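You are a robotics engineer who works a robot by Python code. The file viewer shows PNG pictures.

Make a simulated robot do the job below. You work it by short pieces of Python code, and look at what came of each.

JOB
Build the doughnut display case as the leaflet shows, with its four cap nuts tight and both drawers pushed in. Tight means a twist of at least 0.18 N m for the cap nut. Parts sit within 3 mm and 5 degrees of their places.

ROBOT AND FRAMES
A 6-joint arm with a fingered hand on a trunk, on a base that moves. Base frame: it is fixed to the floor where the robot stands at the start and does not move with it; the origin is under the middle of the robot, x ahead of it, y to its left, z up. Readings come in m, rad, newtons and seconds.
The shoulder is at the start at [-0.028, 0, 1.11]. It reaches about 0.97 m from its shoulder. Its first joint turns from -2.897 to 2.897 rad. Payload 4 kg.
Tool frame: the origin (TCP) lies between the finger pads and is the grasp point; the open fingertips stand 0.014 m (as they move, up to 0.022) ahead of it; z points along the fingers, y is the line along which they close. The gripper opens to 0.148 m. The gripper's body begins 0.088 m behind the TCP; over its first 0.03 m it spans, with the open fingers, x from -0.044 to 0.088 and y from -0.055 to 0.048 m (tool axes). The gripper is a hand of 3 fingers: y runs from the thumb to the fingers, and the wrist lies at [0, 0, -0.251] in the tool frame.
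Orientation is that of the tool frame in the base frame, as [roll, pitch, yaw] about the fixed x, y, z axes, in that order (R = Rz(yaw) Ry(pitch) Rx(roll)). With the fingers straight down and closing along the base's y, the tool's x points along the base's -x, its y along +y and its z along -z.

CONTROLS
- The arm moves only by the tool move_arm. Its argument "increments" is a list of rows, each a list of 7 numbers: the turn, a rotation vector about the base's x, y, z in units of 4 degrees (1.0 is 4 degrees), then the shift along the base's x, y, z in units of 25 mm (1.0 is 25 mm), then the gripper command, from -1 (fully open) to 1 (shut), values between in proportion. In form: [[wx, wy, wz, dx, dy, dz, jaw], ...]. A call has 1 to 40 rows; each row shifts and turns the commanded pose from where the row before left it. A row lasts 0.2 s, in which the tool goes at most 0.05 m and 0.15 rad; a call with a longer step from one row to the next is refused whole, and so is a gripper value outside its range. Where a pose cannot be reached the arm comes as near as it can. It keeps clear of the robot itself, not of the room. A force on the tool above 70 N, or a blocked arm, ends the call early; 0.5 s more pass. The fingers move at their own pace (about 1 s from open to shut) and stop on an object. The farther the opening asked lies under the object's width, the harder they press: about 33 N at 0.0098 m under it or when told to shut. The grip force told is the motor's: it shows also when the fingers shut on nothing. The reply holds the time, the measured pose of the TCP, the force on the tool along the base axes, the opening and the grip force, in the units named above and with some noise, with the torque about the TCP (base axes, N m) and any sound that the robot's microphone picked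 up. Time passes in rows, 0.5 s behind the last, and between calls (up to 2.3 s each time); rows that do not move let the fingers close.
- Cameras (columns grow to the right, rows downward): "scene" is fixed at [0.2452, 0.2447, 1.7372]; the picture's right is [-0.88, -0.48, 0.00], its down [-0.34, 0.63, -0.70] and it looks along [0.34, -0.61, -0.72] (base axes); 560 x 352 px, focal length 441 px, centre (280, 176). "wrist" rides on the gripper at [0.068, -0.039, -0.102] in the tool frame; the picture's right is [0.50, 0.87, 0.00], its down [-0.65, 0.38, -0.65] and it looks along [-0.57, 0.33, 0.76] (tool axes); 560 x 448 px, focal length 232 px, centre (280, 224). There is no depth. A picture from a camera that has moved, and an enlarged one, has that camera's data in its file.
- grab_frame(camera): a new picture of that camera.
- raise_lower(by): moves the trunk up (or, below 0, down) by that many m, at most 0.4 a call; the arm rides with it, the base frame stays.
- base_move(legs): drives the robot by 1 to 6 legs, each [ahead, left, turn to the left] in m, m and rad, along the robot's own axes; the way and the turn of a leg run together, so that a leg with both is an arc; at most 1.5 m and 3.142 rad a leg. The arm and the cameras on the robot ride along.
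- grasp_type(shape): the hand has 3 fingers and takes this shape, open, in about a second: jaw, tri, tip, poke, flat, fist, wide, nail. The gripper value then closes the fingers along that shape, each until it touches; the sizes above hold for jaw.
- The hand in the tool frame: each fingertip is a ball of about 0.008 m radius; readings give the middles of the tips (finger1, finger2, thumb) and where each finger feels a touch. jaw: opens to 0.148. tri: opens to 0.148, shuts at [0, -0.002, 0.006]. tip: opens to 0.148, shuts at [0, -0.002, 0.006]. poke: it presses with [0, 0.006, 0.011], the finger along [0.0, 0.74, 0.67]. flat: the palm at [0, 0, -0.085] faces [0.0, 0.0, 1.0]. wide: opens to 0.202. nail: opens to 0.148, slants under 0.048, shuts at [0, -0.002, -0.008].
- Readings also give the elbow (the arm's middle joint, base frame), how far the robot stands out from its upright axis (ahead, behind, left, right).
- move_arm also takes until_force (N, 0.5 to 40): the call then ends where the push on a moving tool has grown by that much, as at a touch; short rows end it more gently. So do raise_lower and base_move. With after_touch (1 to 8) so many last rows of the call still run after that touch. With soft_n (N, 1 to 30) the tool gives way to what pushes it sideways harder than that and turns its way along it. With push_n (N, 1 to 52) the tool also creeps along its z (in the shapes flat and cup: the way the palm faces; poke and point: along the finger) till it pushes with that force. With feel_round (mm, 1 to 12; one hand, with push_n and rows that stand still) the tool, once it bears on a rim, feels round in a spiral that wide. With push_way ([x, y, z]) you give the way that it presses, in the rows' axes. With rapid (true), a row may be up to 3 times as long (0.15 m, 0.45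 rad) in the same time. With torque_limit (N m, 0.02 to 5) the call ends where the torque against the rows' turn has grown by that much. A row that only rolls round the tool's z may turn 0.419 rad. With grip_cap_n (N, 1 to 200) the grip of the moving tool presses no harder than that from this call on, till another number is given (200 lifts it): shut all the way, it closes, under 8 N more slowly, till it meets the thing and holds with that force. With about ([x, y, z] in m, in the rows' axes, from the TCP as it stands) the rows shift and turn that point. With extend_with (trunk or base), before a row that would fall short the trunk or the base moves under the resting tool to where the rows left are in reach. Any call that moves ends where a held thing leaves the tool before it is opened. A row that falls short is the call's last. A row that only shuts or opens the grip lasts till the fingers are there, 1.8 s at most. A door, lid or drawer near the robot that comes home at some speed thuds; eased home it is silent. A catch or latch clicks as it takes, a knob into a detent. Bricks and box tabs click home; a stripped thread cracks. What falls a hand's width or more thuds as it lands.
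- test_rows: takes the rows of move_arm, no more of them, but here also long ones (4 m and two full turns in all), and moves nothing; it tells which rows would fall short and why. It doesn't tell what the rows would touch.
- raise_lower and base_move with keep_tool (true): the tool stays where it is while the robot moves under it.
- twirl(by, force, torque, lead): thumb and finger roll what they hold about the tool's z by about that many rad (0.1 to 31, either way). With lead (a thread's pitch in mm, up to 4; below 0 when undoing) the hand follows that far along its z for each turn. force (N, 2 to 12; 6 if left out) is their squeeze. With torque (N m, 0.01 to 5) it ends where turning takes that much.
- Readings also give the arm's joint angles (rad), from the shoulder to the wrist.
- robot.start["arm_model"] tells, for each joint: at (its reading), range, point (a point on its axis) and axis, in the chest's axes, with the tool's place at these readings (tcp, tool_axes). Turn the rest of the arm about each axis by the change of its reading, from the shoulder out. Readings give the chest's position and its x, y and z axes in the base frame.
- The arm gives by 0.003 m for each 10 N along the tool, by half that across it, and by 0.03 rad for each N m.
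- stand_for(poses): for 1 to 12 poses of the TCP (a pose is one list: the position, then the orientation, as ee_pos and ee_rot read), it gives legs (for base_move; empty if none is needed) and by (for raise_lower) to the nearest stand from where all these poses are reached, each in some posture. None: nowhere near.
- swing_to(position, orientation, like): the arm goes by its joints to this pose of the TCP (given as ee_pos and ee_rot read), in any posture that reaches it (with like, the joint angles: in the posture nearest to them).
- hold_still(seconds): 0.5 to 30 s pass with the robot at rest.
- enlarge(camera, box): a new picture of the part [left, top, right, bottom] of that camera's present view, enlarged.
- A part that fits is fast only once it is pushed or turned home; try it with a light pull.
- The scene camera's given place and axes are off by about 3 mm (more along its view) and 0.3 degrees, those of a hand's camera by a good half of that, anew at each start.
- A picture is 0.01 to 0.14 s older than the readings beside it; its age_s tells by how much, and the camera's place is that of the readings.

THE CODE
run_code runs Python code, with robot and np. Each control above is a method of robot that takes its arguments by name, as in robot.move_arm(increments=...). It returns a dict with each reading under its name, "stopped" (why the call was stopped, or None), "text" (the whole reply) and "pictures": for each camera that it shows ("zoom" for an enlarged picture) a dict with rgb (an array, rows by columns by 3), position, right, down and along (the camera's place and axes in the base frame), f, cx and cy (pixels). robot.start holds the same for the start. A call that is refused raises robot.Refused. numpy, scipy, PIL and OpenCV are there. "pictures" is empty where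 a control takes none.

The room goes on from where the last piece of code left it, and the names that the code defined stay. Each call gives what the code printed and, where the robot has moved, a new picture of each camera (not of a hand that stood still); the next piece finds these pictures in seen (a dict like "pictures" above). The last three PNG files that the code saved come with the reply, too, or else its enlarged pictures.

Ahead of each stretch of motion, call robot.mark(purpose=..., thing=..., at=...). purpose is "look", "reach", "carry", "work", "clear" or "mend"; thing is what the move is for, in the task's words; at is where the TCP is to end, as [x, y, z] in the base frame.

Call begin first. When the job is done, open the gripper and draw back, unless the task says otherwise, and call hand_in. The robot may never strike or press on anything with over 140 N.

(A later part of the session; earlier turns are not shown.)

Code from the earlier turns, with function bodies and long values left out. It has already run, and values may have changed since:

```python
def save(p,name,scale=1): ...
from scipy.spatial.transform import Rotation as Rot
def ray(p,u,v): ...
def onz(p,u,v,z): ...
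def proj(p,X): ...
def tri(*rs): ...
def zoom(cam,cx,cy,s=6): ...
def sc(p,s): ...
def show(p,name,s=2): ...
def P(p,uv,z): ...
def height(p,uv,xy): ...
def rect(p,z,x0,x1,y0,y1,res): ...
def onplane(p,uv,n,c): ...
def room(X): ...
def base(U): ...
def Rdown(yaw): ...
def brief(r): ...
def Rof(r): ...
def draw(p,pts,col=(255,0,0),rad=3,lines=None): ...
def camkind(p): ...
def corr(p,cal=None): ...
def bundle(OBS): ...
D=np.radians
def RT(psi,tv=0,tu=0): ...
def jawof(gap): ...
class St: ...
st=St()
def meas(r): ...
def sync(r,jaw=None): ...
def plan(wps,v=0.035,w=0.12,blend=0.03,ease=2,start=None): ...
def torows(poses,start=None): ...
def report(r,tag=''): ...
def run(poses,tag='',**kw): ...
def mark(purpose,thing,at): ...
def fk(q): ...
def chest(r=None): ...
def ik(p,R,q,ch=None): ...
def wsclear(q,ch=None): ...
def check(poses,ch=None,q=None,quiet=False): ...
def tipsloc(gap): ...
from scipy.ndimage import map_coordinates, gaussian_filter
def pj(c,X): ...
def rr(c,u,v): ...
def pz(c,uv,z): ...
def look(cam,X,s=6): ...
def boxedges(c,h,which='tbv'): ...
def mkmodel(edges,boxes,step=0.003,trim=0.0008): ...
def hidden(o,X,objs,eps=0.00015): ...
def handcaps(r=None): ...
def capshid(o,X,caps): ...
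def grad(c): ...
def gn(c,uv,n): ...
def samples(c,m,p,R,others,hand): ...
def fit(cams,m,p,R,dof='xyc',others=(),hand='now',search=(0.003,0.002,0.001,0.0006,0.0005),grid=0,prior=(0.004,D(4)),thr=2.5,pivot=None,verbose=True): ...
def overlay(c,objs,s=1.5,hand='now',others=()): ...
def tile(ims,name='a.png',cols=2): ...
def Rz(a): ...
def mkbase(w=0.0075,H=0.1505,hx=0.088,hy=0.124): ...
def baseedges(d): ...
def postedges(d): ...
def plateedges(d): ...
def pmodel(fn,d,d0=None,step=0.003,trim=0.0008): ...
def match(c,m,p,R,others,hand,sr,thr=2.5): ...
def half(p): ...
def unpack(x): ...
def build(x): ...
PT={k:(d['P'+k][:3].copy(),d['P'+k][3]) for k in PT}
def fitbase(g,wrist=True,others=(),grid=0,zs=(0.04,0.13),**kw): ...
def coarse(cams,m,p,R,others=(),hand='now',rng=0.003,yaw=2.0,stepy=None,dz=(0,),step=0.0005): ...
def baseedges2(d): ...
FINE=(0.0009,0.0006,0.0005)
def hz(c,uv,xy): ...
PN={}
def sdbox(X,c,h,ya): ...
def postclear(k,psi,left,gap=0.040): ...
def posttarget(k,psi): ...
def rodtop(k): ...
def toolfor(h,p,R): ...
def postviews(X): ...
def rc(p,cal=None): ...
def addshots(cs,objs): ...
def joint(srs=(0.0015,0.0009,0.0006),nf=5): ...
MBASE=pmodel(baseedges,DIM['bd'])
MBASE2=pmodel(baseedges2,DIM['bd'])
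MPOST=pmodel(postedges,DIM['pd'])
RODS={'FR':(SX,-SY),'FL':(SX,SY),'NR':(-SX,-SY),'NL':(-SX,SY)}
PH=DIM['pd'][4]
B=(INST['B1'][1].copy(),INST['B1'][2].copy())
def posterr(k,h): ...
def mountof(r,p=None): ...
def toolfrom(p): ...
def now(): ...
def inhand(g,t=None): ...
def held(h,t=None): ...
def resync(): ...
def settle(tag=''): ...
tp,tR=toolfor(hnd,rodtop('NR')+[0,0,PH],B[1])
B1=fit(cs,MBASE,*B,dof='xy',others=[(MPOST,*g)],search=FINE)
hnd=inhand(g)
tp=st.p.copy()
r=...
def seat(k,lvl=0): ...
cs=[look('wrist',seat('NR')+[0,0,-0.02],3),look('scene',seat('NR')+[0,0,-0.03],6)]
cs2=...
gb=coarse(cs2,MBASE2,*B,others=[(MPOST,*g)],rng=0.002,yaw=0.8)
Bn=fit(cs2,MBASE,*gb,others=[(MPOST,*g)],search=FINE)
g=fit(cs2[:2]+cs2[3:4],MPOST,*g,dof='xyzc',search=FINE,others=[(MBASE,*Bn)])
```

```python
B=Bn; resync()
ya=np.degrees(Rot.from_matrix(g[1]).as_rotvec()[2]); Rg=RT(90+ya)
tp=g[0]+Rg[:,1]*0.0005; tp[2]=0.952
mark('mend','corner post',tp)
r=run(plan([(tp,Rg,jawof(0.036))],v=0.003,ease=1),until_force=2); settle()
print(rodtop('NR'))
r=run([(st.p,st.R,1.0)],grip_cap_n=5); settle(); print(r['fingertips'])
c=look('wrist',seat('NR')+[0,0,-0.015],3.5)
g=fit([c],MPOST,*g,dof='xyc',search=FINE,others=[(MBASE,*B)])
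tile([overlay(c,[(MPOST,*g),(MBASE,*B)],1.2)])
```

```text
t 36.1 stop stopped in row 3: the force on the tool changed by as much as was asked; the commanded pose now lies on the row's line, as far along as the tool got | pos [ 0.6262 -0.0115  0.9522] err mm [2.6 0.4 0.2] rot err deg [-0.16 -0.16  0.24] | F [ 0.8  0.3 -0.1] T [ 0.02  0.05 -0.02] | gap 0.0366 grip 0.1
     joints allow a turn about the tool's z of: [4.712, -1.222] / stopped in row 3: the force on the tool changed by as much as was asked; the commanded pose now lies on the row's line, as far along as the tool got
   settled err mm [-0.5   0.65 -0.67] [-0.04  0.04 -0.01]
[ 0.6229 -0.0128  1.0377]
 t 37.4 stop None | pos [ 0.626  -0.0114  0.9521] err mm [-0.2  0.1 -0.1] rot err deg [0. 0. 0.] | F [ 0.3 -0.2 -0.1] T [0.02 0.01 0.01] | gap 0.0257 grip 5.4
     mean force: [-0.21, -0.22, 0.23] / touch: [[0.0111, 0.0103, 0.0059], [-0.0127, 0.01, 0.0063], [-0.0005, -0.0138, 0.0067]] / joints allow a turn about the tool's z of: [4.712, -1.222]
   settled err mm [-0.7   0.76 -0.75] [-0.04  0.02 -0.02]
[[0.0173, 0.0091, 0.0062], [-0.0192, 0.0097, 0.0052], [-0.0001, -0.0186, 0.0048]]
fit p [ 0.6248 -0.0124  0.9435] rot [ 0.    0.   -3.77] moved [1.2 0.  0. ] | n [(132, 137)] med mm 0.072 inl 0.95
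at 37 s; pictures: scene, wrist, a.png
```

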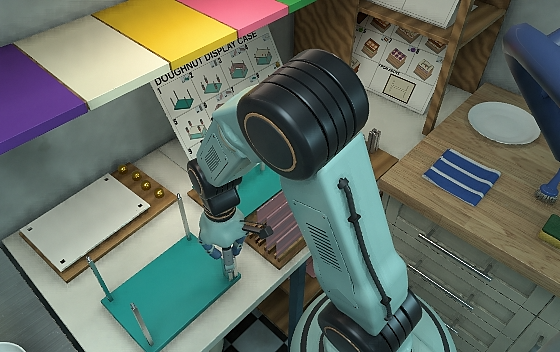

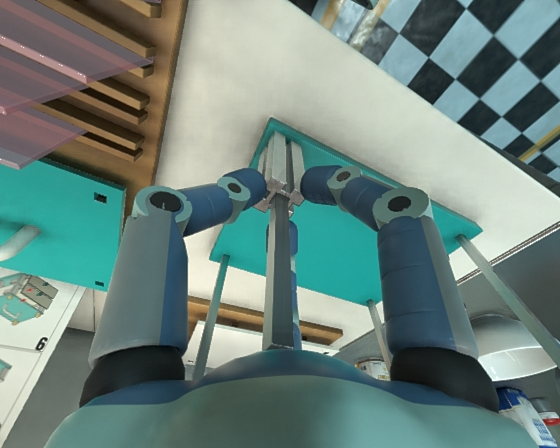

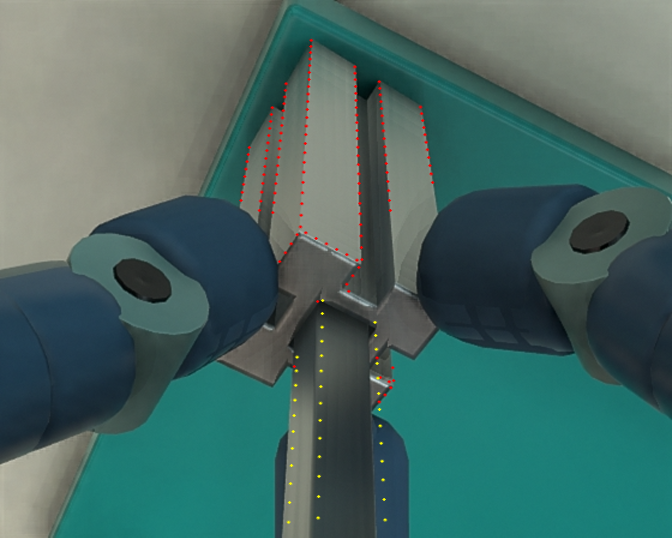

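```python
a=D(4.7); pv=g[0]
tp=pv+Rz(a)@(st.p-pv)
r=run(plan([(tp,Rz(a)@st.R,None)],v=0.01,w=0.03,ease=0)+[(tp,Rz(a)@st.R,1.0)]); settle()
r=run([(st.p,st.R,jawof(0.04))]); settle()
def scenebase(g,others=(),rng=0.002,yaw=0.6,verbose=True):
    cs=[look('scene',g[0]+g[1]@[x,y,0.09],4.5) for x,y in RODS.values()]
    gb=coarse(cs,MBASE2,*g,others=others,rng=rng,yaw=yaw)
    return fit(cs,MBASE,*gb,others=others,search=FINE,verbose=verbose),cs
Bs,cs=scenebase(B,[(MPOST,*g)])
def relpost(k,g,Bg,lvl=0):
    cw=[look('wrist',g[0]+[0,0,-0.015],3),look('wrist',g[0]+[0,0,0.04],3)]
    g1=coarse(cw,MPOST,g[0],Bg[1],others=[(MBASE,*Bg)],rng=0.002,yaw=6,stepy=1.5)
    g1=fit(cw,MPOST,*g1,dof='xyc',search=FINE,others=[(MBASE,*Bg)])
    print('   post yaw rel. base',np.round(np.degrees(Rot.from_matrix(g1[1]@Bg[1].T).as_rotvec()[2]),2),'offset',np.round((Bg[1].T@(g1[0]-Bg[0]))[:2]-RODS[k],4))
    return g1,cw
g,cw=relpost('NR',g,Bs)
tile([overlay(cw[0],[(MPOST,*g),(MBASE,*Bs)],1.2),overlay(cs[3],[(MBASE,*Bs)],1.2)])
```

```text
t 38.4 stop None | pos [ 0.6251 -0.0121  0.9525] err mm [-1.  -0.7  0.3] rot err deg [-0.06 -0.06  0.34] | F [ 0.1 -0.6  0. ] T [-0.01 -0.    0.  ] | gap 0.026 grip 5.3
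     touch: [[0.0107, 0.009, 0.006], [-0.0135, 0.0104, 0.0063], [0.0, -0.0142, 0.0076]] / joints allow a turn about the tool's z of: [4.712, -1.047]
   settled err mm [-1.35  0.35 -0.31] [-0.06 -0.03  0.4 ]
 t 39.4 stop None | pos [ 0.6251 -0.0119  0.9526] err mm [-1.1 -0.5  0.4] rot err deg [-0.06 -0.06  0.34] | F [0.1 0.4 0. ] T [ 0.01 -0.04  0.01] | gap 0.0399 grip 0.1
     mean force: [0.03, -0.33, 0.13] / joints allow a turn about the tool's z of: [4.712, -1.047]
   settled err mm [-1.39  0.52 -0.31] [-0.05 -0.02  0.36]
fit p [0.6942 0.096  0.8748] rot [0.   0.   1.14] moved [ 0.7 -0.4  0. ] | n [(156, 175), (223, 225), (98, 108), (285, 289)] med mm 0.09 inl 0.93
fit p [ 0.6248 -0.0126  0.9435] rot [0. 0. 1.] moved [-0.1 -0.2  0. ] | n [(216, 221), (92, 93)] med mm 0.105 inl 0.87
   post yaw rel. base -0.14 offset [0.0003 0.0007]
at 39 s; pictures: scene, wrist, a.png
```

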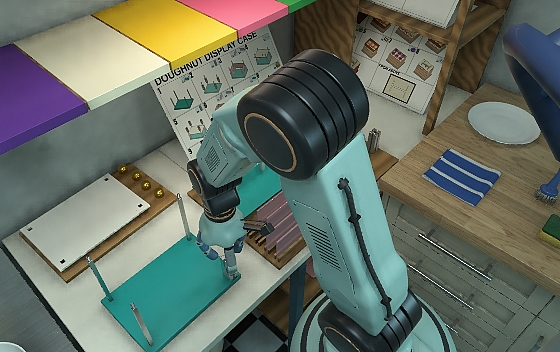

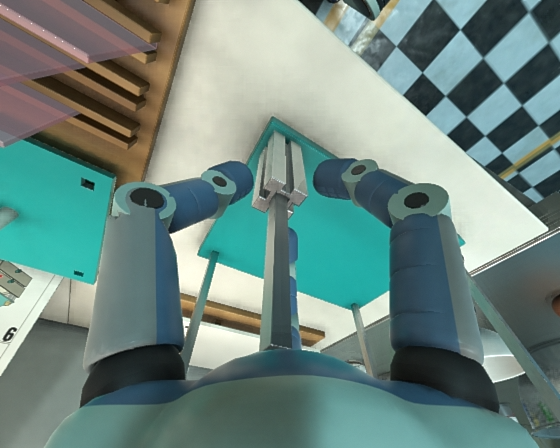

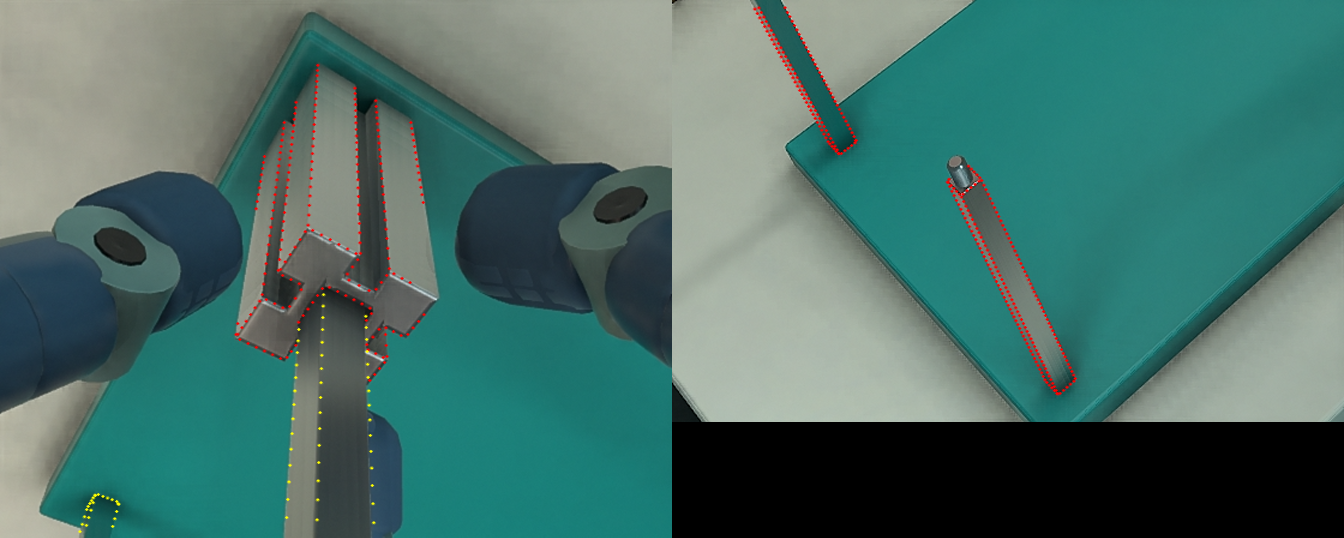

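```python
B=Bs; PLACED={('NR',0):g}
def postclear(k,psi,left,panes,gap=0.038):
    c=PT[k][0]; a=D(psi); tcp=c[:2]+0.0005*np.array([np.cos(a),np.sin(a)]); best=9
    obs=[(PT[j][0],np.array([.012,.012]),PT[j][1],0.940) for j in left if j!=k]+[(PN[n][0],np.array([.0015,PN[n][1]/2]),PN[n][2],0.940) for n in panes]
    obs+=[([0.7095,-0.486],np.array([.0025,.105]),0,0.938),([0.738,-0.484],np.array([.0025,.105]),0,0.963)]
    for az in (60,-60,180):
        e=np.array([np.cos(a+D(az)),np.sin(a+D(az))])
        for s in np.linspace(0,0.045,10):
            X=tcp+e*(gap/2+0.008+s*0.68); z=0.9355+s*0.73
            for oc,h,ya,top in obs: best=min(best,np.hypot(max(sdbox(X,oc,h,ya),0),max(z-top,0))-0.008)
    return best
import itertools,functools
@functools.lru_cache(None)
def bestgrip(k,left,lvl):
    panes=list(PN) if lvl==0 else ['L2','S3r','S3l']
    ya=np.degrees(PT[k][1]); az=np.degrees(np.arctan2(PT[k][0][1]+0.02,PT[k][0][0]-0.3))
    o=[(postclear(k,ya+q,left,panes),ya+q) for q in (-270,-180,-90,0,90) if abs(ya+q-az)<160]
    return max(o)
best=[]
for perm in itertools.permutations('BCDEFGH'):
    cl=[bestgrip(k,''.join(sorted(perm[i:])),int(i>=3)) for i,k in enumerate(perm)]
    best.append((sum(min(c[0],0.008)**1 for c in cl)+3*min(c[0] for c in cl),perm,cl))
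best.sort(key=lambda x:-x[0])
for b in best[:4]: print(b[1],[(round(c[0]*1000,1),round(c[1])) for c in b[2]])
```

```text
('C', 'B', 'G', 'F', 'D', 'E', 'H') [(np.float64(10.8), 108), (np.float64(16.2), -90), (np.float64(15.5), -180), (np.float64(11.0), -45), (np.float64(3.7), 0), (np.float64(10.8), -110), (np.float64(22.8), -176)]
('C', 'B', 'G', 'F', 'D', 'H', 'E') [(np.float64(10.8), 108), (np.float64(16.2), -90), (np.float64(15.5), -180), (np.float64(11.0), -45), (np.float64(3.7), 0), (np.float64(22.8), -176), (np.float64(10.8), -110)]
('C', 'B', 'G', 'F', 'H', 'D', 'E') [(np.float64(10.8), 108), (np.float64(16.2), -90), (np.float64(15.5), -180), (np.float64(11.0), -45), (np.float64(22.8), -176), (np.float64(3.7), 0), (np.float64(10.8), -110)]
('C', 'B', 'G', 'H', 'F', 'D', 'E') [(np.float64(10.8), 108), (np.float64(16.2), -90), (np.float64(15.5), -180), (np.float64(22.8), -176), (np.float64(11.0), -45), (np.float64(3.7), 0), (np.float64(10.8), -110)]
at 39 s; pictures: none, as the robot has not moved
```

```python
LEFT=list('BCDEFGH')
def yawof(R): return np.degrees(Rot.from_matrix(R).as_rotvec()[2])
def psiof(R): return np.degrees(np.arctan2(R[1,1],R[0,1]))
def slerp(Ra,Rb,t): return Rot.from_rotvec(Rot.from_matrix(Rb@Ra.T).as_rotvec()*t).as_matrix()@Ra
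def posttarget(k,psi,g=None):
    c,ya=(PT[k] if g is None else (g[0],D(yawof(g[1])))); psi=np.degrees(ya)+90*round((psi-np.degrees(ya))/90); R=RT(psi)
    return np.array([*(c+R[:,1]*0.0008)[:2],0.9402+0.0015]),R
def placed(): return [(MPOST,*g) for g in PLACED.values()]+EXTRA
EXTRA=[]
def unwrap(psi): # present psi, continuous with joint 7
    az=np.degrees(np.arctan2(st.p[1]+0.02,st.p[0]-0.3)); want=az-np.degrees(st.r['joint angles'][6]); return psi+360*round((want-psi)/360)
def reach_post(k,psi,via=None):
    tp,tR=posttarget(k,psi); p0=unwrap(psiof(st.R)); p1=psiof(tR); p1+=360*round((psi-p1)/360)
    mix=lambda t:RT(p0+(p1-p0)*t); j=jawof(0.038)
    up=np.array([st.p[0],st.p[1],max(st.p[2],1.075)])
    mid=np.array([min(up[0],0.68),min(up[1],0.0)-0.08,1.08])
    wps=(via or [(up,None,None)])+[(mid,mix(0.25),j),((mid+tp)/2+[0,0,0.045],mix(0.65),j),(tp+[0,0.01,0.07],tR,j),(tp+[0,0,0.022],tR,j)]
    path=plan(wps,v=0.04,blend=[0.015]*(len(wps)-4)+[0.06,0.08,0.03]); w,cl,q=check(path); assert w<0.002 and cl>0.005
    mark('reach','corner post',tp); r=run(path); resync()
    c=look('wrist',PT[k][0]+[0,0,-0.02],3); oth=[(MPOST,PT[j][0],Rz(PT[j][1])) for j in LEFT if j!=k]
    g=coarse([c],MPOST,PT[k][0],Rz(PT[k][1]),others=oth,rng=0.003,yaw=0); g=fit([c],MPOST,*g,dof='xyc',others=oth,search=FINE)
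    print('   seen - map mm',np.round((g[0]-PT[k][0])*1000,1))
    assert np.linalg.norm(g[0]-PT[k][0])<0.004
    tp,tR=posttarget(k,psi,g)
    r=run(plan([(tp+[0,0,0.012],tR,None),(tp,tR,None)],v=0.008,ease=1,blend=0.004),until_force=4); assert not r['stopped']
    r=run([(st.p,st.R,1.0)],grip_cap_n=14); print(r['fingertips'])
    c=look('wrist',PT[k][0]+[0,0,-0.02],3); g=coarse([c],MPOST,*g,others=oth,rng=0.003,yaw=0); g=fit([c],MPOST,*g,dof='xyzabc',others=oth,search=(0.0015,)+FINE)
    h=inhand(g); print('   in hand',h[0]); LEFT.remove(k)
    return h,overlay(c,[(MPOST,*g)],1.0)
def carry_post(h,rod,psi):
    # turn the post's model by quarter turns so that it lies square to the base at the wanted finger direction
    best=min(range(4),key=lambda n:Rot.from_matrix(toolfor((h[0],h[1]@Rz(n*np.pi/2)),np.zeros(3),B[1])[1]@RT(psi).T).magnitude())
    h=(h[0],h[1]@Rz(best*np.pi/2))
    tp,tR=toolfor(h,rodtop(rod)+[0,0,PH+0.012],B[1]); p0=unwrap(psiof(st.R)); mix=lambda t:RT(p0+(psi-p0)*t)
    mid=np.array([min(tp[0],0.68),-0.10,tp[2]+0.01])
    wps=[(st.p+[0,0,0.10],None,None),(mid,mix(0.7 if tp[1]>0.1 else 0.9),None),(tp+[0,0,0.008],tR,None),(tp,tR,None)]
    path=plan(wps,v=0.04,blend=[0.025,0.06,0.006]); w,cl,q=check(path); assert w<0.002 and cl>0.003
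    mark('carry','corner post',tp+[0,0,-0.16]); r=run(path)
    return h
def shiftcams(cs,dp):
    for c in cs:
        if c['kind']=='wrist': c['o']=c['o']+dp
def locate(cs,others=(),dof='xy'):
    """find the error of the wrist camera's reported place from the rods in its pictures"""
    cw=[c for c in cs if c['kind']=='wrist']
    gb=coarse(cw,MBASE2,*B,others=others,rng=0.0025,yaw=0); gb=fit(cw,MBASE,*gb,dof=dof,others=others,search=FINE,verbose=False)
    dp=B[0]-gb[0]; shiftcams(cs,dp); print('   wrist place error mm',np.round(dp*1000,2)); return dp
def measure_post(h,rod):
    t=now(); g=held(h,t); cs=postviews(g[0])
    dp=locate(cs,placed()+[(MPOST,*g)]); g=(g[0]+dp,g[1]); oth=[(MBASE,*B)]+placed()
    g=fit(cs,MPOST,*g,dof='xyzabc',search=(0.002,0.001,0.0006,0.0005),others=oth)
    t=(t[0]+dp,t[1]); h=inhand(g,t); e=g[0]+g[1]@[0,0,-PH]-rodtop(rod)
    print('   in hand',h[0],'foot - stud mm',np.round(e*1000,2),'tilt',np.round(np.degrees(Rot.from_matrix(g[1]@B[1].T).as_rotvec()),2))
    st.p,st.R=t
    return h,[overlay(c,[(MPOST,*g),(MBASE,*B)],1.0,others=placed()) for c in (cs[0],cs[2])]
hnd,im0=reach_post('C',108)
hnd=carry_post(hnd,'FR',90)
hnd,ims=measure_post(hnd,'FR')
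tile([im0]+ims,cols=3)
```

```text
rows 16 ik err 0.0 wall shelf clear 0.102 q end [ 2.3   0.68  0.    1.68  0.14  0.89 -2.77] margin [0.56 1.38 0.   0.21 2.62 1.01 0.23]
 t 43.0 stop None | pos [ 0.6667 -0.396   0.9648] err mm [-1.2  0.6  1.1] rot err deg [0.38 0.06 0.35] | F [ 0.3  0.8 -0.3] T [-0.   -0.02 -0.03] | gap 0.0391 grip 0.0
     joints allow a turn about the tool's z of: [5.76, -0.175]
fit p [ 0.6681 -0.399   0.9403] rot [ 0.    0.   17.47] moved [-0.  -0.1  0. ] | n [(181, 210)] med mm 0.092 inl 0.91
   seen - map mm [-0.  -1.6  0. ]
 t 44.5 stop None | pos [ 0.67   -0.3984  0.9411] err mm [ 2.2 -0.1 -0.6] rot err deg [-0.07 -0.08 -0.32] | F [-0.7 -0.5  0.2] T [-0.02  0.04  0.  ] | gap 0.0391 grip 0.0
     joints allow a turn about the tool's z of: [5.76, -0.175]
 t 45.9 stop None | pos [ 0.6694 -0.3984  0.9406] err mm [ 1.5 -0.2 -1.1] rot err deg [-0.07 -0.08 -0.32] | F [-0.2  0.4  0.8] T [-0.01  0.03  0.  ] | gap 0.0244 grip 14.6
     mean force: [0.07, -0.15, 0.08] / touch: [[0.0111, 0.0077, 0.0057], [-0.0125, 0.0093, 0.0048], [0.0009, -0.0113, 0.0051]] / joints allow a turn about the tool's z of: [5.76, -0.175]
[[0.0156, 0.0075, 0.0063], [-0.0185, 0.0088, 0.0051], [-0.0005, -0.0164, 0.0042]]
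fit p [ 0.6705 -0.3954  0.9367] rot [ 0.8  -1.65 17.69] moved [ 1.9  2.1 -3.7] | n [(93, 125)] med mm 0.136 inl 0.82
   in hand [-0.002   0.0023  0.0029]
rows 16 ik err 0.0 wall shelf clear 0.012 q end [ 1.55  0.28  0.    1.64  0.14  1.25 -1.68] margin [0.55 1.37 0.   0.66 2.71 0.74 0.23]
 t 49.6 stop None | pos [ 0.7658 -0.0146  1.1212] err mm [-0.5 -2.  -1. ] rot err deg [-0.32  0.18 -0.05] | F [-0.7  0.7  0.1] T [ 0.01 -0.02 -0.02] | gap 0.024 grip 14.3
     touch: [[0.0122, 0.0091, 0.0061], [-0.0121, 0.0102, 0.0047], [0.0006, -0.0111, 0.0042]] / joints allow a turn about the tool's z of: [4.538, -1.222]
   wrist place error mm [ 0.12 -0.96  0.  ]
fit p [ 0.7674 -0.0102  1.1172] rot [-1.   -0.82  4.79] moved [ 0.9  1.6 -1.1] | n [(117, 184), (51, 106), (53, 157), (36, 74)] med mm 0.192 inl 0.68
   in hand [-0.0029  0.0039  0.0039] foot - stud mm [ 0.2  -1.04 10.06] tilt [-0.99 -0.83  3.65]
at 50 s; pictures: scene, wrist, a.png
```

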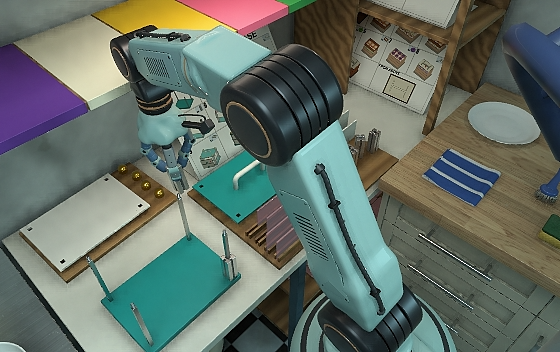

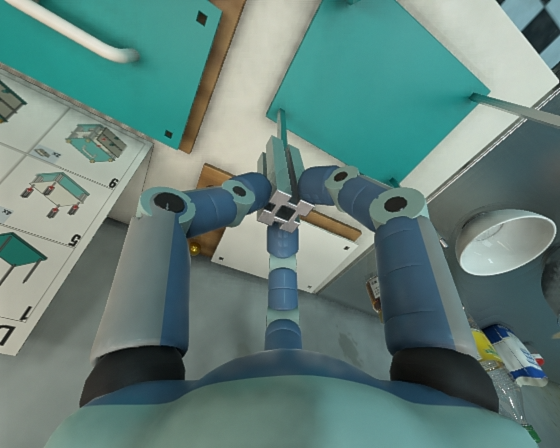

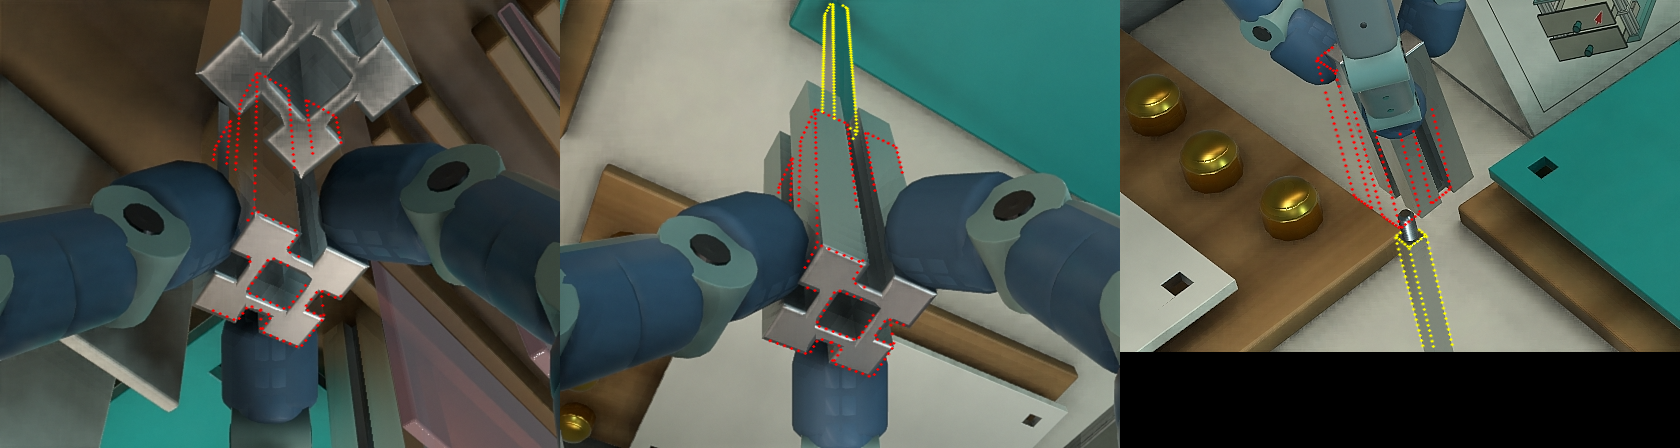

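```python
def tens(c,s):
    grad(c); key='T%g'%s
    if key not in c:
        xx=(c['gx']**2).mean(0);yy=(c['gy']**2).mean(0);xy=(c['gx']*c['gy']).mean(0); g2=xx+yy; w=np.minimum(g2,36)/(g2+1e-6)/36*(g2>2)
        c[key]=np.stack([gaussian_filter(a*w,s) if s else a*w for a in (xx,xy,yy)],-1)
    return c[key]
def cem(cams,m,p,R,sig=(0.002,0.002,0.002,D(2.5),D(2.5),D(3)),others=(),hand='now',N=2500,pivot=None,seed=0,scales=(6,6,4,4,2.5,2.5,1.5,1.5,1,1)):
    if hand=='now': hand=handcaps()
    rng=np.random.default_rng(seed); sig0=np.array(sig); mu=np.zeros(6); Cv=np.diag(sig0**2); pv=np.zeros(3) if pivot is None else R@np.array(pivot)
    for it,s in enumerate(scales):
        dR=Rot.from_rotvec(mu[3:]).as_matrix(); pm,Rm=p+mu[:3]+pv-dR@pv,dR@R
        x=rng.multivariate_normal(mu,Cv,N,method='eigh'); dRs=Rot.from_rotvec(x[:,3:]).as_matrix(); tot=np.zeros(N)
        for c in cams:
            idx,uv,n,z=samples(c,m,pm,Rm,others,c.get('hand',hand))
            if len(idx)<3: continue
            k=slice(it%2,None,max(1,len(idx)//130)); X=m['pts'][idx[k]]@R.T-pv; n=n[k]
            U=pj(c,np.einsum('nij,pj->npi',dRs,X)+(p+pv+x[:,:3])[:,None]); T=tens(c,s); H,W=T.shape[:2]
            t=T[np.clip(U[...,1].astype(int),0,H-1),np.clip(U[...,0].astype(int),0,W-1)]
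            v=t[...,0]*n[:,0]**2+2*t[...,1]*n[:,0]*n[:,1]+t[...,2]*n[:,1]**2; v=2*v-(t[...,0]+t[...,2])
            tot+=v.mean(1)*np.sqrt(len(idx))*max(s,1.5)
        tot-=0.15*((x/np.maximum(sig0,1e-9))**2).sum(1)
        e=x[np.argsort(-tot)[:60]]; mu=e.mean(0); Cv=np.cov(e.T)*1.4+np.diag((sig0*0.02)**2)
    dR=Rot.from_rotvec(mu[3:]).as_matrix(); return p+mu[:3]+pv-dR@pv,dR@R
def nominalhold(h):
    Rn=np.round(h[1]); return np.array([-0.001,0.001,0.0]),Rn
def measure_post(h,rod,wide=True):
    t=now(); g=held(nominalhold(h) if wide else h,t); cs=postviews(g[0])
    dp=locate(cs,placed()+[(MPOST,*g)]); g=(g[0]+dp,g[1]); oth=[(MBASE,*B)]+placed()
    if wide: g=cem(cs,MPOST,*g,others=oth)
    g=fit(cs,MPOST,*g,dof='xyzabc',search=FINE,others=oth)
    t=(t[0]+dp,t[1]); h=inhand(g,t); e=g[0]+g[1]@[0,0,-PH]-rodtop(rod)
    print('   in hand',h[0],'foot - stud mm',np.round(e*1000,2),'tilt',np.round(np.degrees(Rot.from_matrix(g[1]@B[1].T).as_rotvec()),2))
    st.p,st.R=t
    return h,[overlay(c,[(MPOST,*g),(MBASE,*B)],1.0,others=placed()) for c in (cs[0],cs[2])]
hnd,ims=measure_post(hnd,'FR')
tile(ims)
```

```text
wrist place error mm [ 0.12 -0.96  0.  ]
fit p [ 0.7647 -0.0117  1.1214] rot [-5.43  2.09  1.11] moved [ 0.1  0.1 -0.1] | n [(206, 216), (110, 116), (135, 146), (70, 70)] med mm 0.082 inl 0.96
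   in hand [-0.0001  0.0024 -0.0002] foot - stud mm [-5.94 -7.95 14.6 ] tilt [-5.45  2.04 -0.03]
at 50 s; pictures: a.png
```

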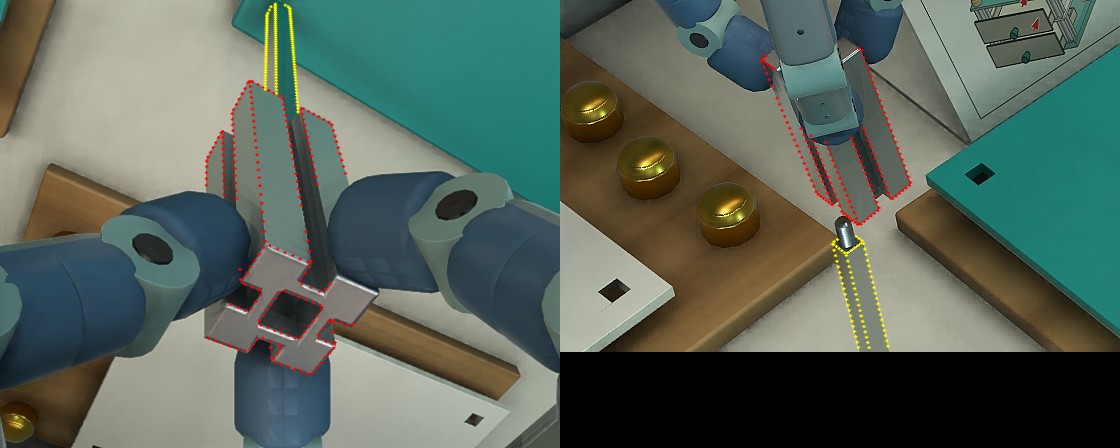

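```python
def over(h,rod,dz,v=0.008):
    tp,tR=toolfor(h,rodtop(rod)+[0,0,PH+dz],B[1])
    path=plan([(tp,tR,None)],v=v,w=0.03,ease=1); w,cl,q=check(path,quiet=True); assert cl>0.003,cl
    return run(path,until_force=4)
r=over(hnd,'FR',0.004)
hnd,ims=measure_post(hnd,'FR',False)
tile(ims)
```

```text
t 51.1 stop None | pos [ 0.7706 -0.0118  1.1114] err mm [2.5 1.  0.6] rot err deg [ 0.22 -0.17  0.04] | F [ 0.   0.7 -0.3] T [-0.01  0.01  0.03] | gap 0.0243 grip 14.6
     touch: [[0.01, 0.0086, 0.0064], [-0.0134, 0.0102, 0.005], [0.0008, -0.0109, 0.004]] / joints allow a turn about the tool's z of: [4.712, -1.222]
   wrist place error mm [-0.94 -0.13  0.  ]
fit p [ 0.7687 -0.0097  1.1115] rot [0.91 0.4  0.8 ] moved [-0.2 -0.3  0.6] | n [(214, 218), (113, 118), (129, 148), (73, 78)] med mm 0.062 inl 0.96
   in hand [ 0.0001  0.0021 -0.0008] foot - stud mm [0.02 1.73 4.35] tilt [ 0.91  0.41 -0.34]
at 51 s; pictures: scene, wrist, a.png
```

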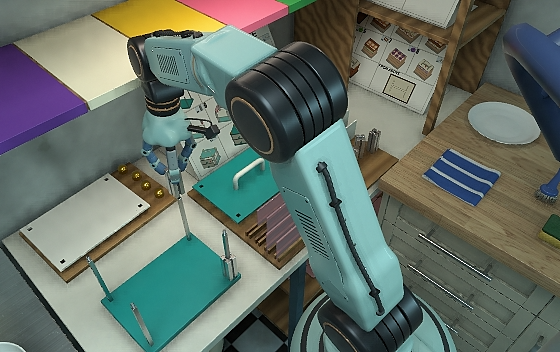

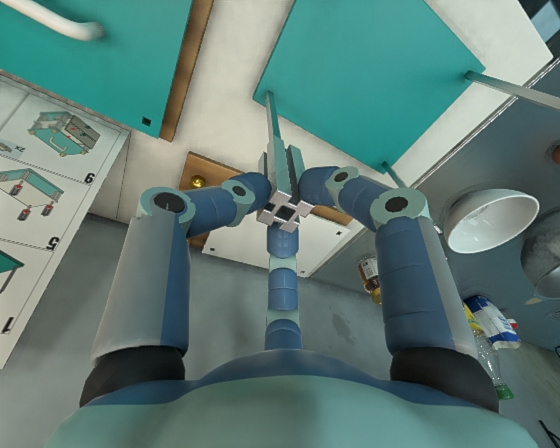

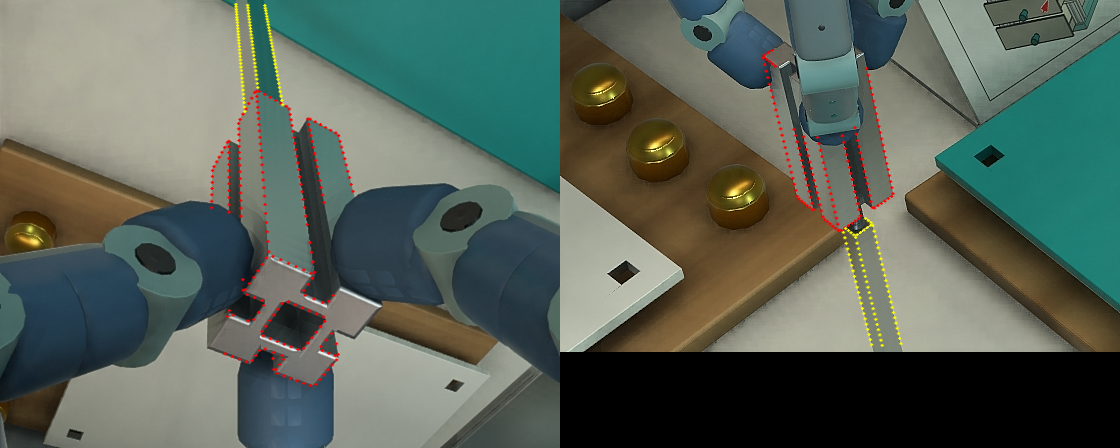

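```python
def thread(h,rod,lvl,short=0.0):
    t0,tR=toolfor(h,rodtop(rod)+[0,0,PH+0.001],B[1]); t1,_=toolfor(h,seat(rod,lvl)+[0,0,short],B[1])
    path=plan([(t0,tR,None),(t0+[0,0,-0.02],tR,None)],v=0.004,ease=1,blend=0.001)
    path+=plan([(t1,tR,None)],v=0.012,ease=1,start=path[-1])
    w,cl,q=check(path,quiet=True); assert cl>0.003,cl
    r=run(path,until_force=4); g=held(h); print('   post above seat mm',np.round((g[0]-seat(rod,lvl))*1000,1)); return r
r=thread(hnd,'FR',0)
```

```text
t 55.9 stop stopped in row 14: the force on the tool changed by as much as was asked; the commanded pose now lies on the row's line, as far along as the tool got | pos [ 0.771  -0.0131  1.0224] err mm [ 2.6 -0.7 79.1] rot err deg [-0.18 -0.19 -0.04] | F [-4.   0.3 -0.4] T [-0.01  0.04 -0.02] | gap 0.0243 grip 13.9
     touch: [[0.0121, 0.0098, 0.0058], [-0.0119, 0.0098, 0.0049], [0.0003, -0.0104, 0.0044]] / joints allow a turn about the tool's z of: [4.712, -1.222] / stopped in row 14: the force on the tool changed by as much as was asked; the commanded pose now lies on the row's line, as far along as the tool got
   post above seat mm [ 2.8  0.8 79.6]
at 56 s; pictures: scene, wrist
```

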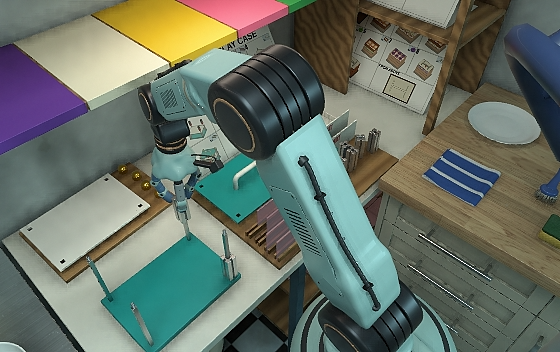

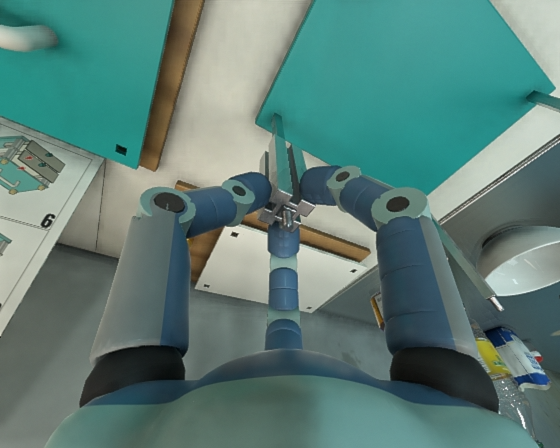

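```python
resync()
t1=st.p+[-0.0015,0,0]; t1[2]=0.9445
path=plan([(st.p+[-0.0015,0,-0.005],None,None),(t1,None,None)],v=0.008,ease=1,blend=0.002)
r=run(path,until_force=4,soft_n=1.5); settle()
cw=[look('wrist',held(hnd)[0]+[0,0,-0.02],3),look('wrist',held(hnd)[0]+[0,0,0.04],3)]
g=held(hnd); g=cem(cw,MPOST,g[0],B[1],sig=(0.0015,0.0015,0.001,D(.5),D(.5),D(3)),others=[(MBASE,*B)]); g=fit(cw,MPOST,*g,dof='xyzc',search=FINE,others=[(MBASE,*B)])
print(g[0]-seat('FR'))
tile([overlay(c,[(MPOST,*g),(MBASE,*B)],1.0) for c in cw])
```

```text
t 57.8 stop stopped in row 5: the force on the tool changed by as much as was asked; the commanded pose now lies on the row's line, as far along as the tool got | pos [ 0.7715 -0.0134  0.9968] err mm [ 1.9 -1.8 52.3] rot err deg [-0.19 -0.15  0.02] | F [-1.8  1.  -0.9] T [-0.02  0.03  0.  ] | gap 0.0239 grip 13.9
     touch: [[0.012, 0.0068, 0.0063], [-0.0117, 0.0079, 0.0052], [-0.0005, -0.0115, 0.004]] / joints allow a turn about the tool's z of: [4.712, -1.222] / stopped in row 5: the force on the tool changed by as much as was asked; the commanded pose now lies on the row's line, as far along as the tool got
   settled err mm [-1.12  2.27 -0.1 ] [ 0.22 -0.01 -0.03]
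fit p [ 0.7693 -0.0098  0.9983] rot [ 0.09 -0.07  1.07] moved [-0.4 -0.3  0.7] | n [(172, 178), (45, 46)] med mm 0.064 inl 0.96
[0.0011 0.0005 0.0541]
at 58 s; pictures: scene, wrist, a.png
```

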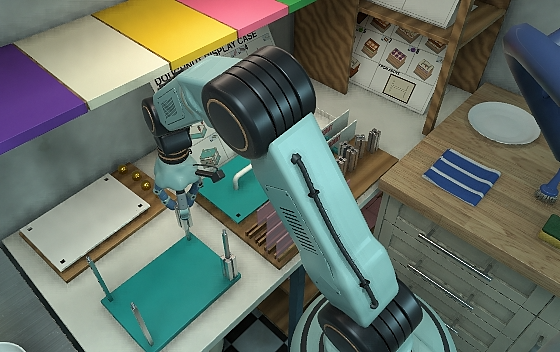

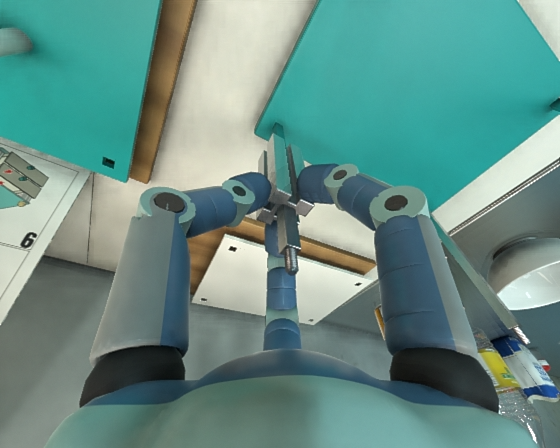

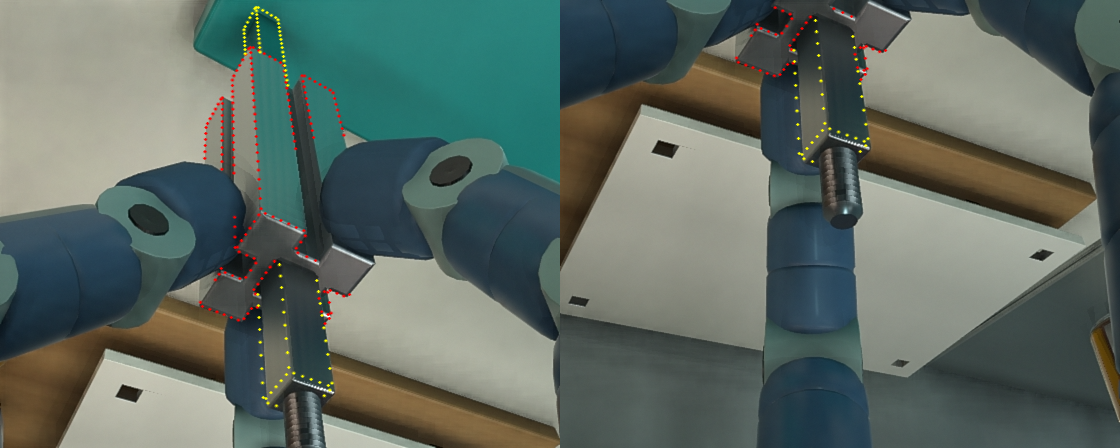

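```python
resync(); hnd=inhand(g)
t1=st.p+[-0.0005,0,0]; t1[2]=0.9435
r=run(plan([(t1,None,None)],v=0.005,ease=1),until_force=5,soft_n=2); settle()
print('stud tip in tool frame',now()[1].T@(rodtop('FR')-now()[0]))
cw=[look('wrist',held(hnd)[0]+[0,0,-0.02],3)]
g=held(hnd); g=cem(cw,MPOST,g[0],B[1],sig=(0.0015,0.0015,0.001,D(.5),D(.5),D(3)),others=[(MBASE,*B)]); g=fit(cw,MPOST,*g,dof='xyzc',search=FINE,others=[(MBASE,*B)])
print(g[0]-seat('FR'))
tile([overlay(c,[(MPOST,*g),(MBASE,*B)],1.0) for c in cw])
```

```text
t 60.7 stop stopped in row 12: the force on the tool changed by as much as was asked; the commanded pose now lies on the row's line, as far along as the tool got | pos [ 0.771  -0.012   0.9491] err mm [ 1.  -0.9  5.6] rot err deg [0.01 0.01 0.03] | F [0.3 1.1 1.6] T [ 0.04  0.03 -0.01] | gap 0.0239 grip 14.1
     touch: [[0.0121, 0.0071, 0.0066], [-0.0125, 0.0084, 0.0045], [-0.0001, -0.0103, 0.0037]] / joints allow a turn about the tool's z of: [4.712, -1.047] / stopped in row 12: the force on the tool changed by as much as was asked; the commanded pose now lies on the row's line, as far along as the tool got
   settled err mm [-0.26 -0.67 -0.59] [ 0.06  0.03 -0.04]
stud tip in tool frame [ 0.0012  0.008  -0.0889]
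fit p [ 0.7694 -0.0113  0.9503] rot [ 0.07 -0.12  0.86] moved [-0.2 -0.1  0.4] | n [(172, 179)] med mm 0.064 inl 0.97
[ 0.0012 -0.001   0.0061]
at 61 s; pictures: scene, wrist, a.png
```

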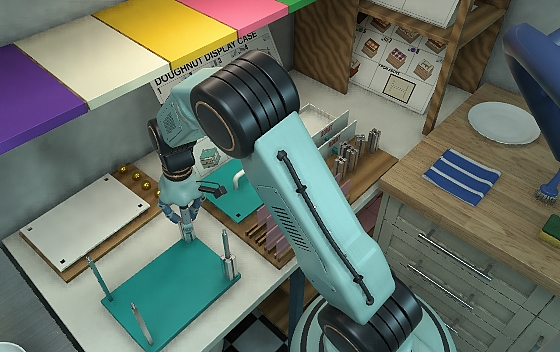

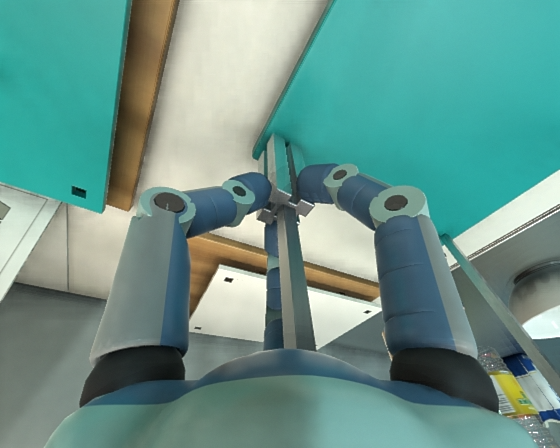

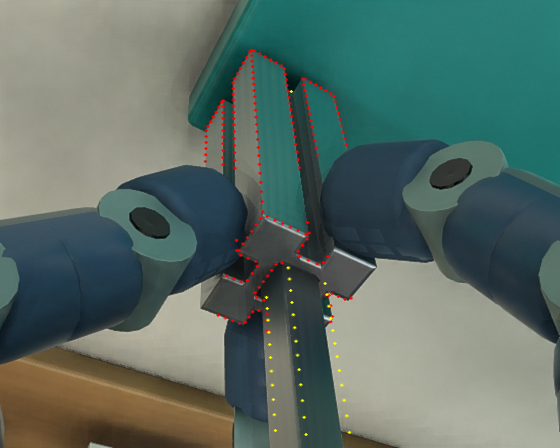

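```python
def letgo(rod,lvl):
    resync(); mark('clear','corner post',st.p)
    r=run([(st.p,st.R,1.0)]*2,grip_cap_n=1)
    r=run([(st.p,st.R,jawof(0.034))])
    g,cw=relpost(rod,(seat(rod,lvl),B[1]),B); PLACED[(rod,lvl)]=g
    return g,overlay(cw[0],[(MPOST,*g),(MBASE,*B)],1.0)
g,im=letgo('FR',0); tile([im])
```

```text
t 61.6 stop None | pos [ 0.7708 -0.0118  0.9492] err mm [0.1 0.8 0.7] rot err deg [-0.06 -0.03  0.04] | F [-0.7 -0.3  1.8] T [ 0.04  0.05 -0.04] | gap 0.0243 grip 2.0
     mean force: [-0.64, -0.16, 2.12] / touch: [[0.0122, 0.0082, 0.0055], [-0.0118, 0.0083, 0.0059], [0.0015, -0.0106, 0.0053]] / joints allow a turn about the tool's z of: [4.712, -1.047]
 t 62.8 stop None | pos [ 0.771  -0.0118  0.9492] err mm [0.3 0.8 0.7] rot err deg [-0.06 -0.03  0.04] | F [0.2 0.1 2.7] T [ 0.03  0.01 -0.02] | gap 0.0327 grip 0.1
     mean force: [-0.35, -0.22, 2.17] / joints allow a turn about the tool's z of: [4.712, -1.047]
fit p [ 0.7697 -0.0103  0.9442] rot [0.   0.   0.38] moved [-0.   0.1  0. ] | n [(205, 213), (64, 69)] med mm 0.071 inl 0.96
   post yaw rel. base -0.77 offset [0.0015 0.    ]
at 63 s; pictures: scene, wrist, a.png
```

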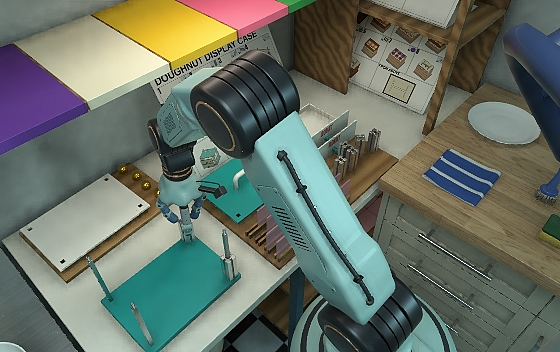

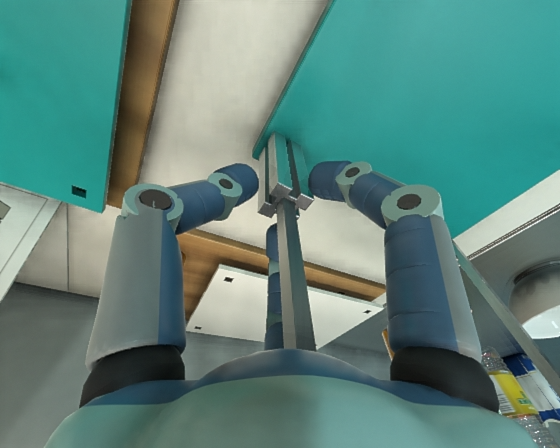

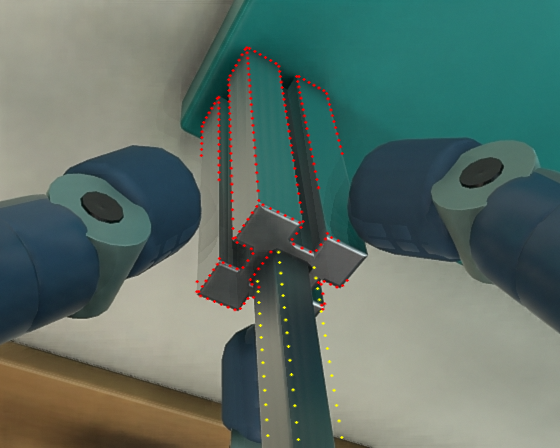

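```python
def reach_post(k,psi,via=None):
    tp,tR=posttarget(k,psi); p0=unwrap(psiof(st.R)); p1=psiof(tR); p1+=360*round((psi-p1)/360)
    mix=lambda t:RT(p0+(p1-p0)*t); j=jawof(0.038)
    up=np.array([st.p[0],st.p[1],max(st.p[2],1.075)])
    mid=np.array([min(up[0],0.68),min(up[1],0.0)-0.08,1.08])
    wps=(via or [(up,None,j)])+[(mid,mix(0.25 if up[1]<0.1 else 0.45),j),((mid+tp)/2+[0,0,0.045],mix(0.7),j),(tp+[0,0.01,0.07],tR,j),(tp+[0,0,0.022],tR,j)]
    path=plan(wps,v=0.04,blend=[0.015]*(len(wps)-4)+[0.06,0.08,0.03]); w,cl,q=check(path); assert w<0.002 and cl>0.003
    mark('reach','corner post',tp); r=run(path); resync()
    c=look('wrist',PT[k][0]+[0,0,-0.02],3); oth=[(MPOST,PT[j][0],Rz(PT[j][1])) for j in LEFT if j!=k]
    g=coarse([c],MPOST,PT[k][0],Rz(PT[k][1]),others=oth,rng=0.003,yaw=0); g=fit([c],MPOST,*g,dof='xyc',others=oth,search=FINE)
    print('   seen - map mm',np.round((g[0]-PT[k][0])*1000,1))
    assert np.linalg.norm(g[0]-PT[k][0])<0.004
    tp,tR=posttarget(k,psi,g); tp[2]-=0.0005
    r=run(plan([(tp+[0,0,0.012],tR,None),(tp,tR,None)],v=0.008,ease=1,blend=0.004),until_force=4); assert not r['stopped']
    r=run([(st.p,st.R,1.0)],grip_cap_n=14); print(r['fingertips']); assert 0.02<r['finger_gap']<0.028
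    c=look('wrist',PT[k][0]+[0,0,-0.02],3); t=now()
    g=cem([c],MPOST,g[0]+t[1][:,1]*0.002+[0,0,0.0008],g[1],sig=(0.0015,0.0015,0.0005,D(2),D(2),D(2)),others=oth)
    g=fit([c],MPOST,*g,dof='xyabc',others=oth,search=FINE)
    h=inhand(g); print('   in hand',h[0]); LEFT.remove(k)
    return h,overlay(c,[(MPOST,*g)],1.0,others=oth)
hnd,im0=reach_post('B',-90)
hnd=carry_post(hnd,'FL',0)
hnd,ims=measure_post(hnd,'FL')
tile([im0]+ims,cols=3)
```

```text
rows 33 ik err 0.0 wall shelf clear 0.014 q end [2.38 0.68 0.   1.68 0.13 0.89 0.61] margin [0.48 1.38 0.   0.55 2.57 0.93 1.17]
 t 69.9 stop None | pos [ 0.6386 -0.4221  0.9646] err mm [1.  0.7 0.9] rot err deg [0.03 0.17 0.18] | F [-0.   0.4  0.5] T [-0.01  0.02  0.  ] | gap 0.0365 grip 0.1
     joints allow a turn about the tool's z of: [2.269, -3.491]
fit p [ 0.6413 -0.4234  0.9405] rot [ 0.    0.   -0.03] moved [0.6 0.6 0. ] | n [(215, 270)] med mm 0.132 inl 0.84
   seen - map mm [ 3.6 -1.4  0. ]
 t 71.2 stop None | pos [ 0.638  -0.4264  0.9424] err mm [-3.3 -2.2  1.2] rot err deg [0.03 0.17 0.19] | F [-0.8  0.1  0.5] T [-0.05 -0.02  0.01] | gap 0.0365 grip 0.0
     joints allow a turn about the tool's z of: [2.269, -3.491]
 t 72.5 stop None | pos [ 0.6377 -0.4264  0.9424] err mm [-3.6 -2.2  1.2] rot err deg [0.03 0.17 0.19] | F [-0.  -0.3  0.1] T [-0.01 -0.01  0.01] | gap 0.0239 grip 9.9
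     mean force: [0.18, -0.14, 0.01] / touch: [[0.0124, 0.0084, 0.0055], [-0.0122, 0.0084, 0.0052], [0.0006, -0.0123, 0.0045]] / joints allow a turn about the tool's z of: [2.269, -3.491]
[[0.0175, 0.0075, 0.0057], [-0.0179, 0.0082, 0.0047], [0.0003, -0.0158, 0.0042]]
fit p [ 0.6385 -0.4216  0.9415] rot [ 0.51 -0.15 -0.03] moved [-0.1 -0.1  0. ] | n [(194, 206)] med mm 0.096 inl 0.91
   in hand [ 0.     -0.0022  0.0005]
rows 22 ik err 0.0 wall shelf clear 0.019 q end [1.12 0.33 0.   1.48 0.13 1.26 0.33] margin [0.48 1.36 0.   0.64 2.71 0.73 2.38]
 t 77.4 stop None | pos [0.7626 0.2046 1.1196] err mm [-3.5 -0.7 -0.2] rot err deg [-0.04  0.15  0.03] | F [ 0.8  0.  -0.1] T [-0.    0.01  0.01] | gap 0.0232 grip 14.0
     touch: [[0.0128, 0.009, 0.006], [-0.0127, 0.0093, 0.005], [0.0001, -0.0112, 0.003]] / joints allow a turn about the tool's z of: [2.618, -3.316]
   wrist place error mm [-1.94 -1.37  0.  ]
fit p [0.7587 0.2058 1.1184] rot [-0.02  0.38  0.52] moved [ 0.4 -0.5 -0.4] | n [(194, 213), (123, 130), (158, 176), (83, 98)] med mm 0.086 inl 0.87
   in hand [ 0.0002 -0.0009 -0.0004] foot - stud mm [-5.7  0.5 11.2] tilt [-0.02  0.38 -0.63]
at 77 s; pictures: scene, wrist, a.png
```

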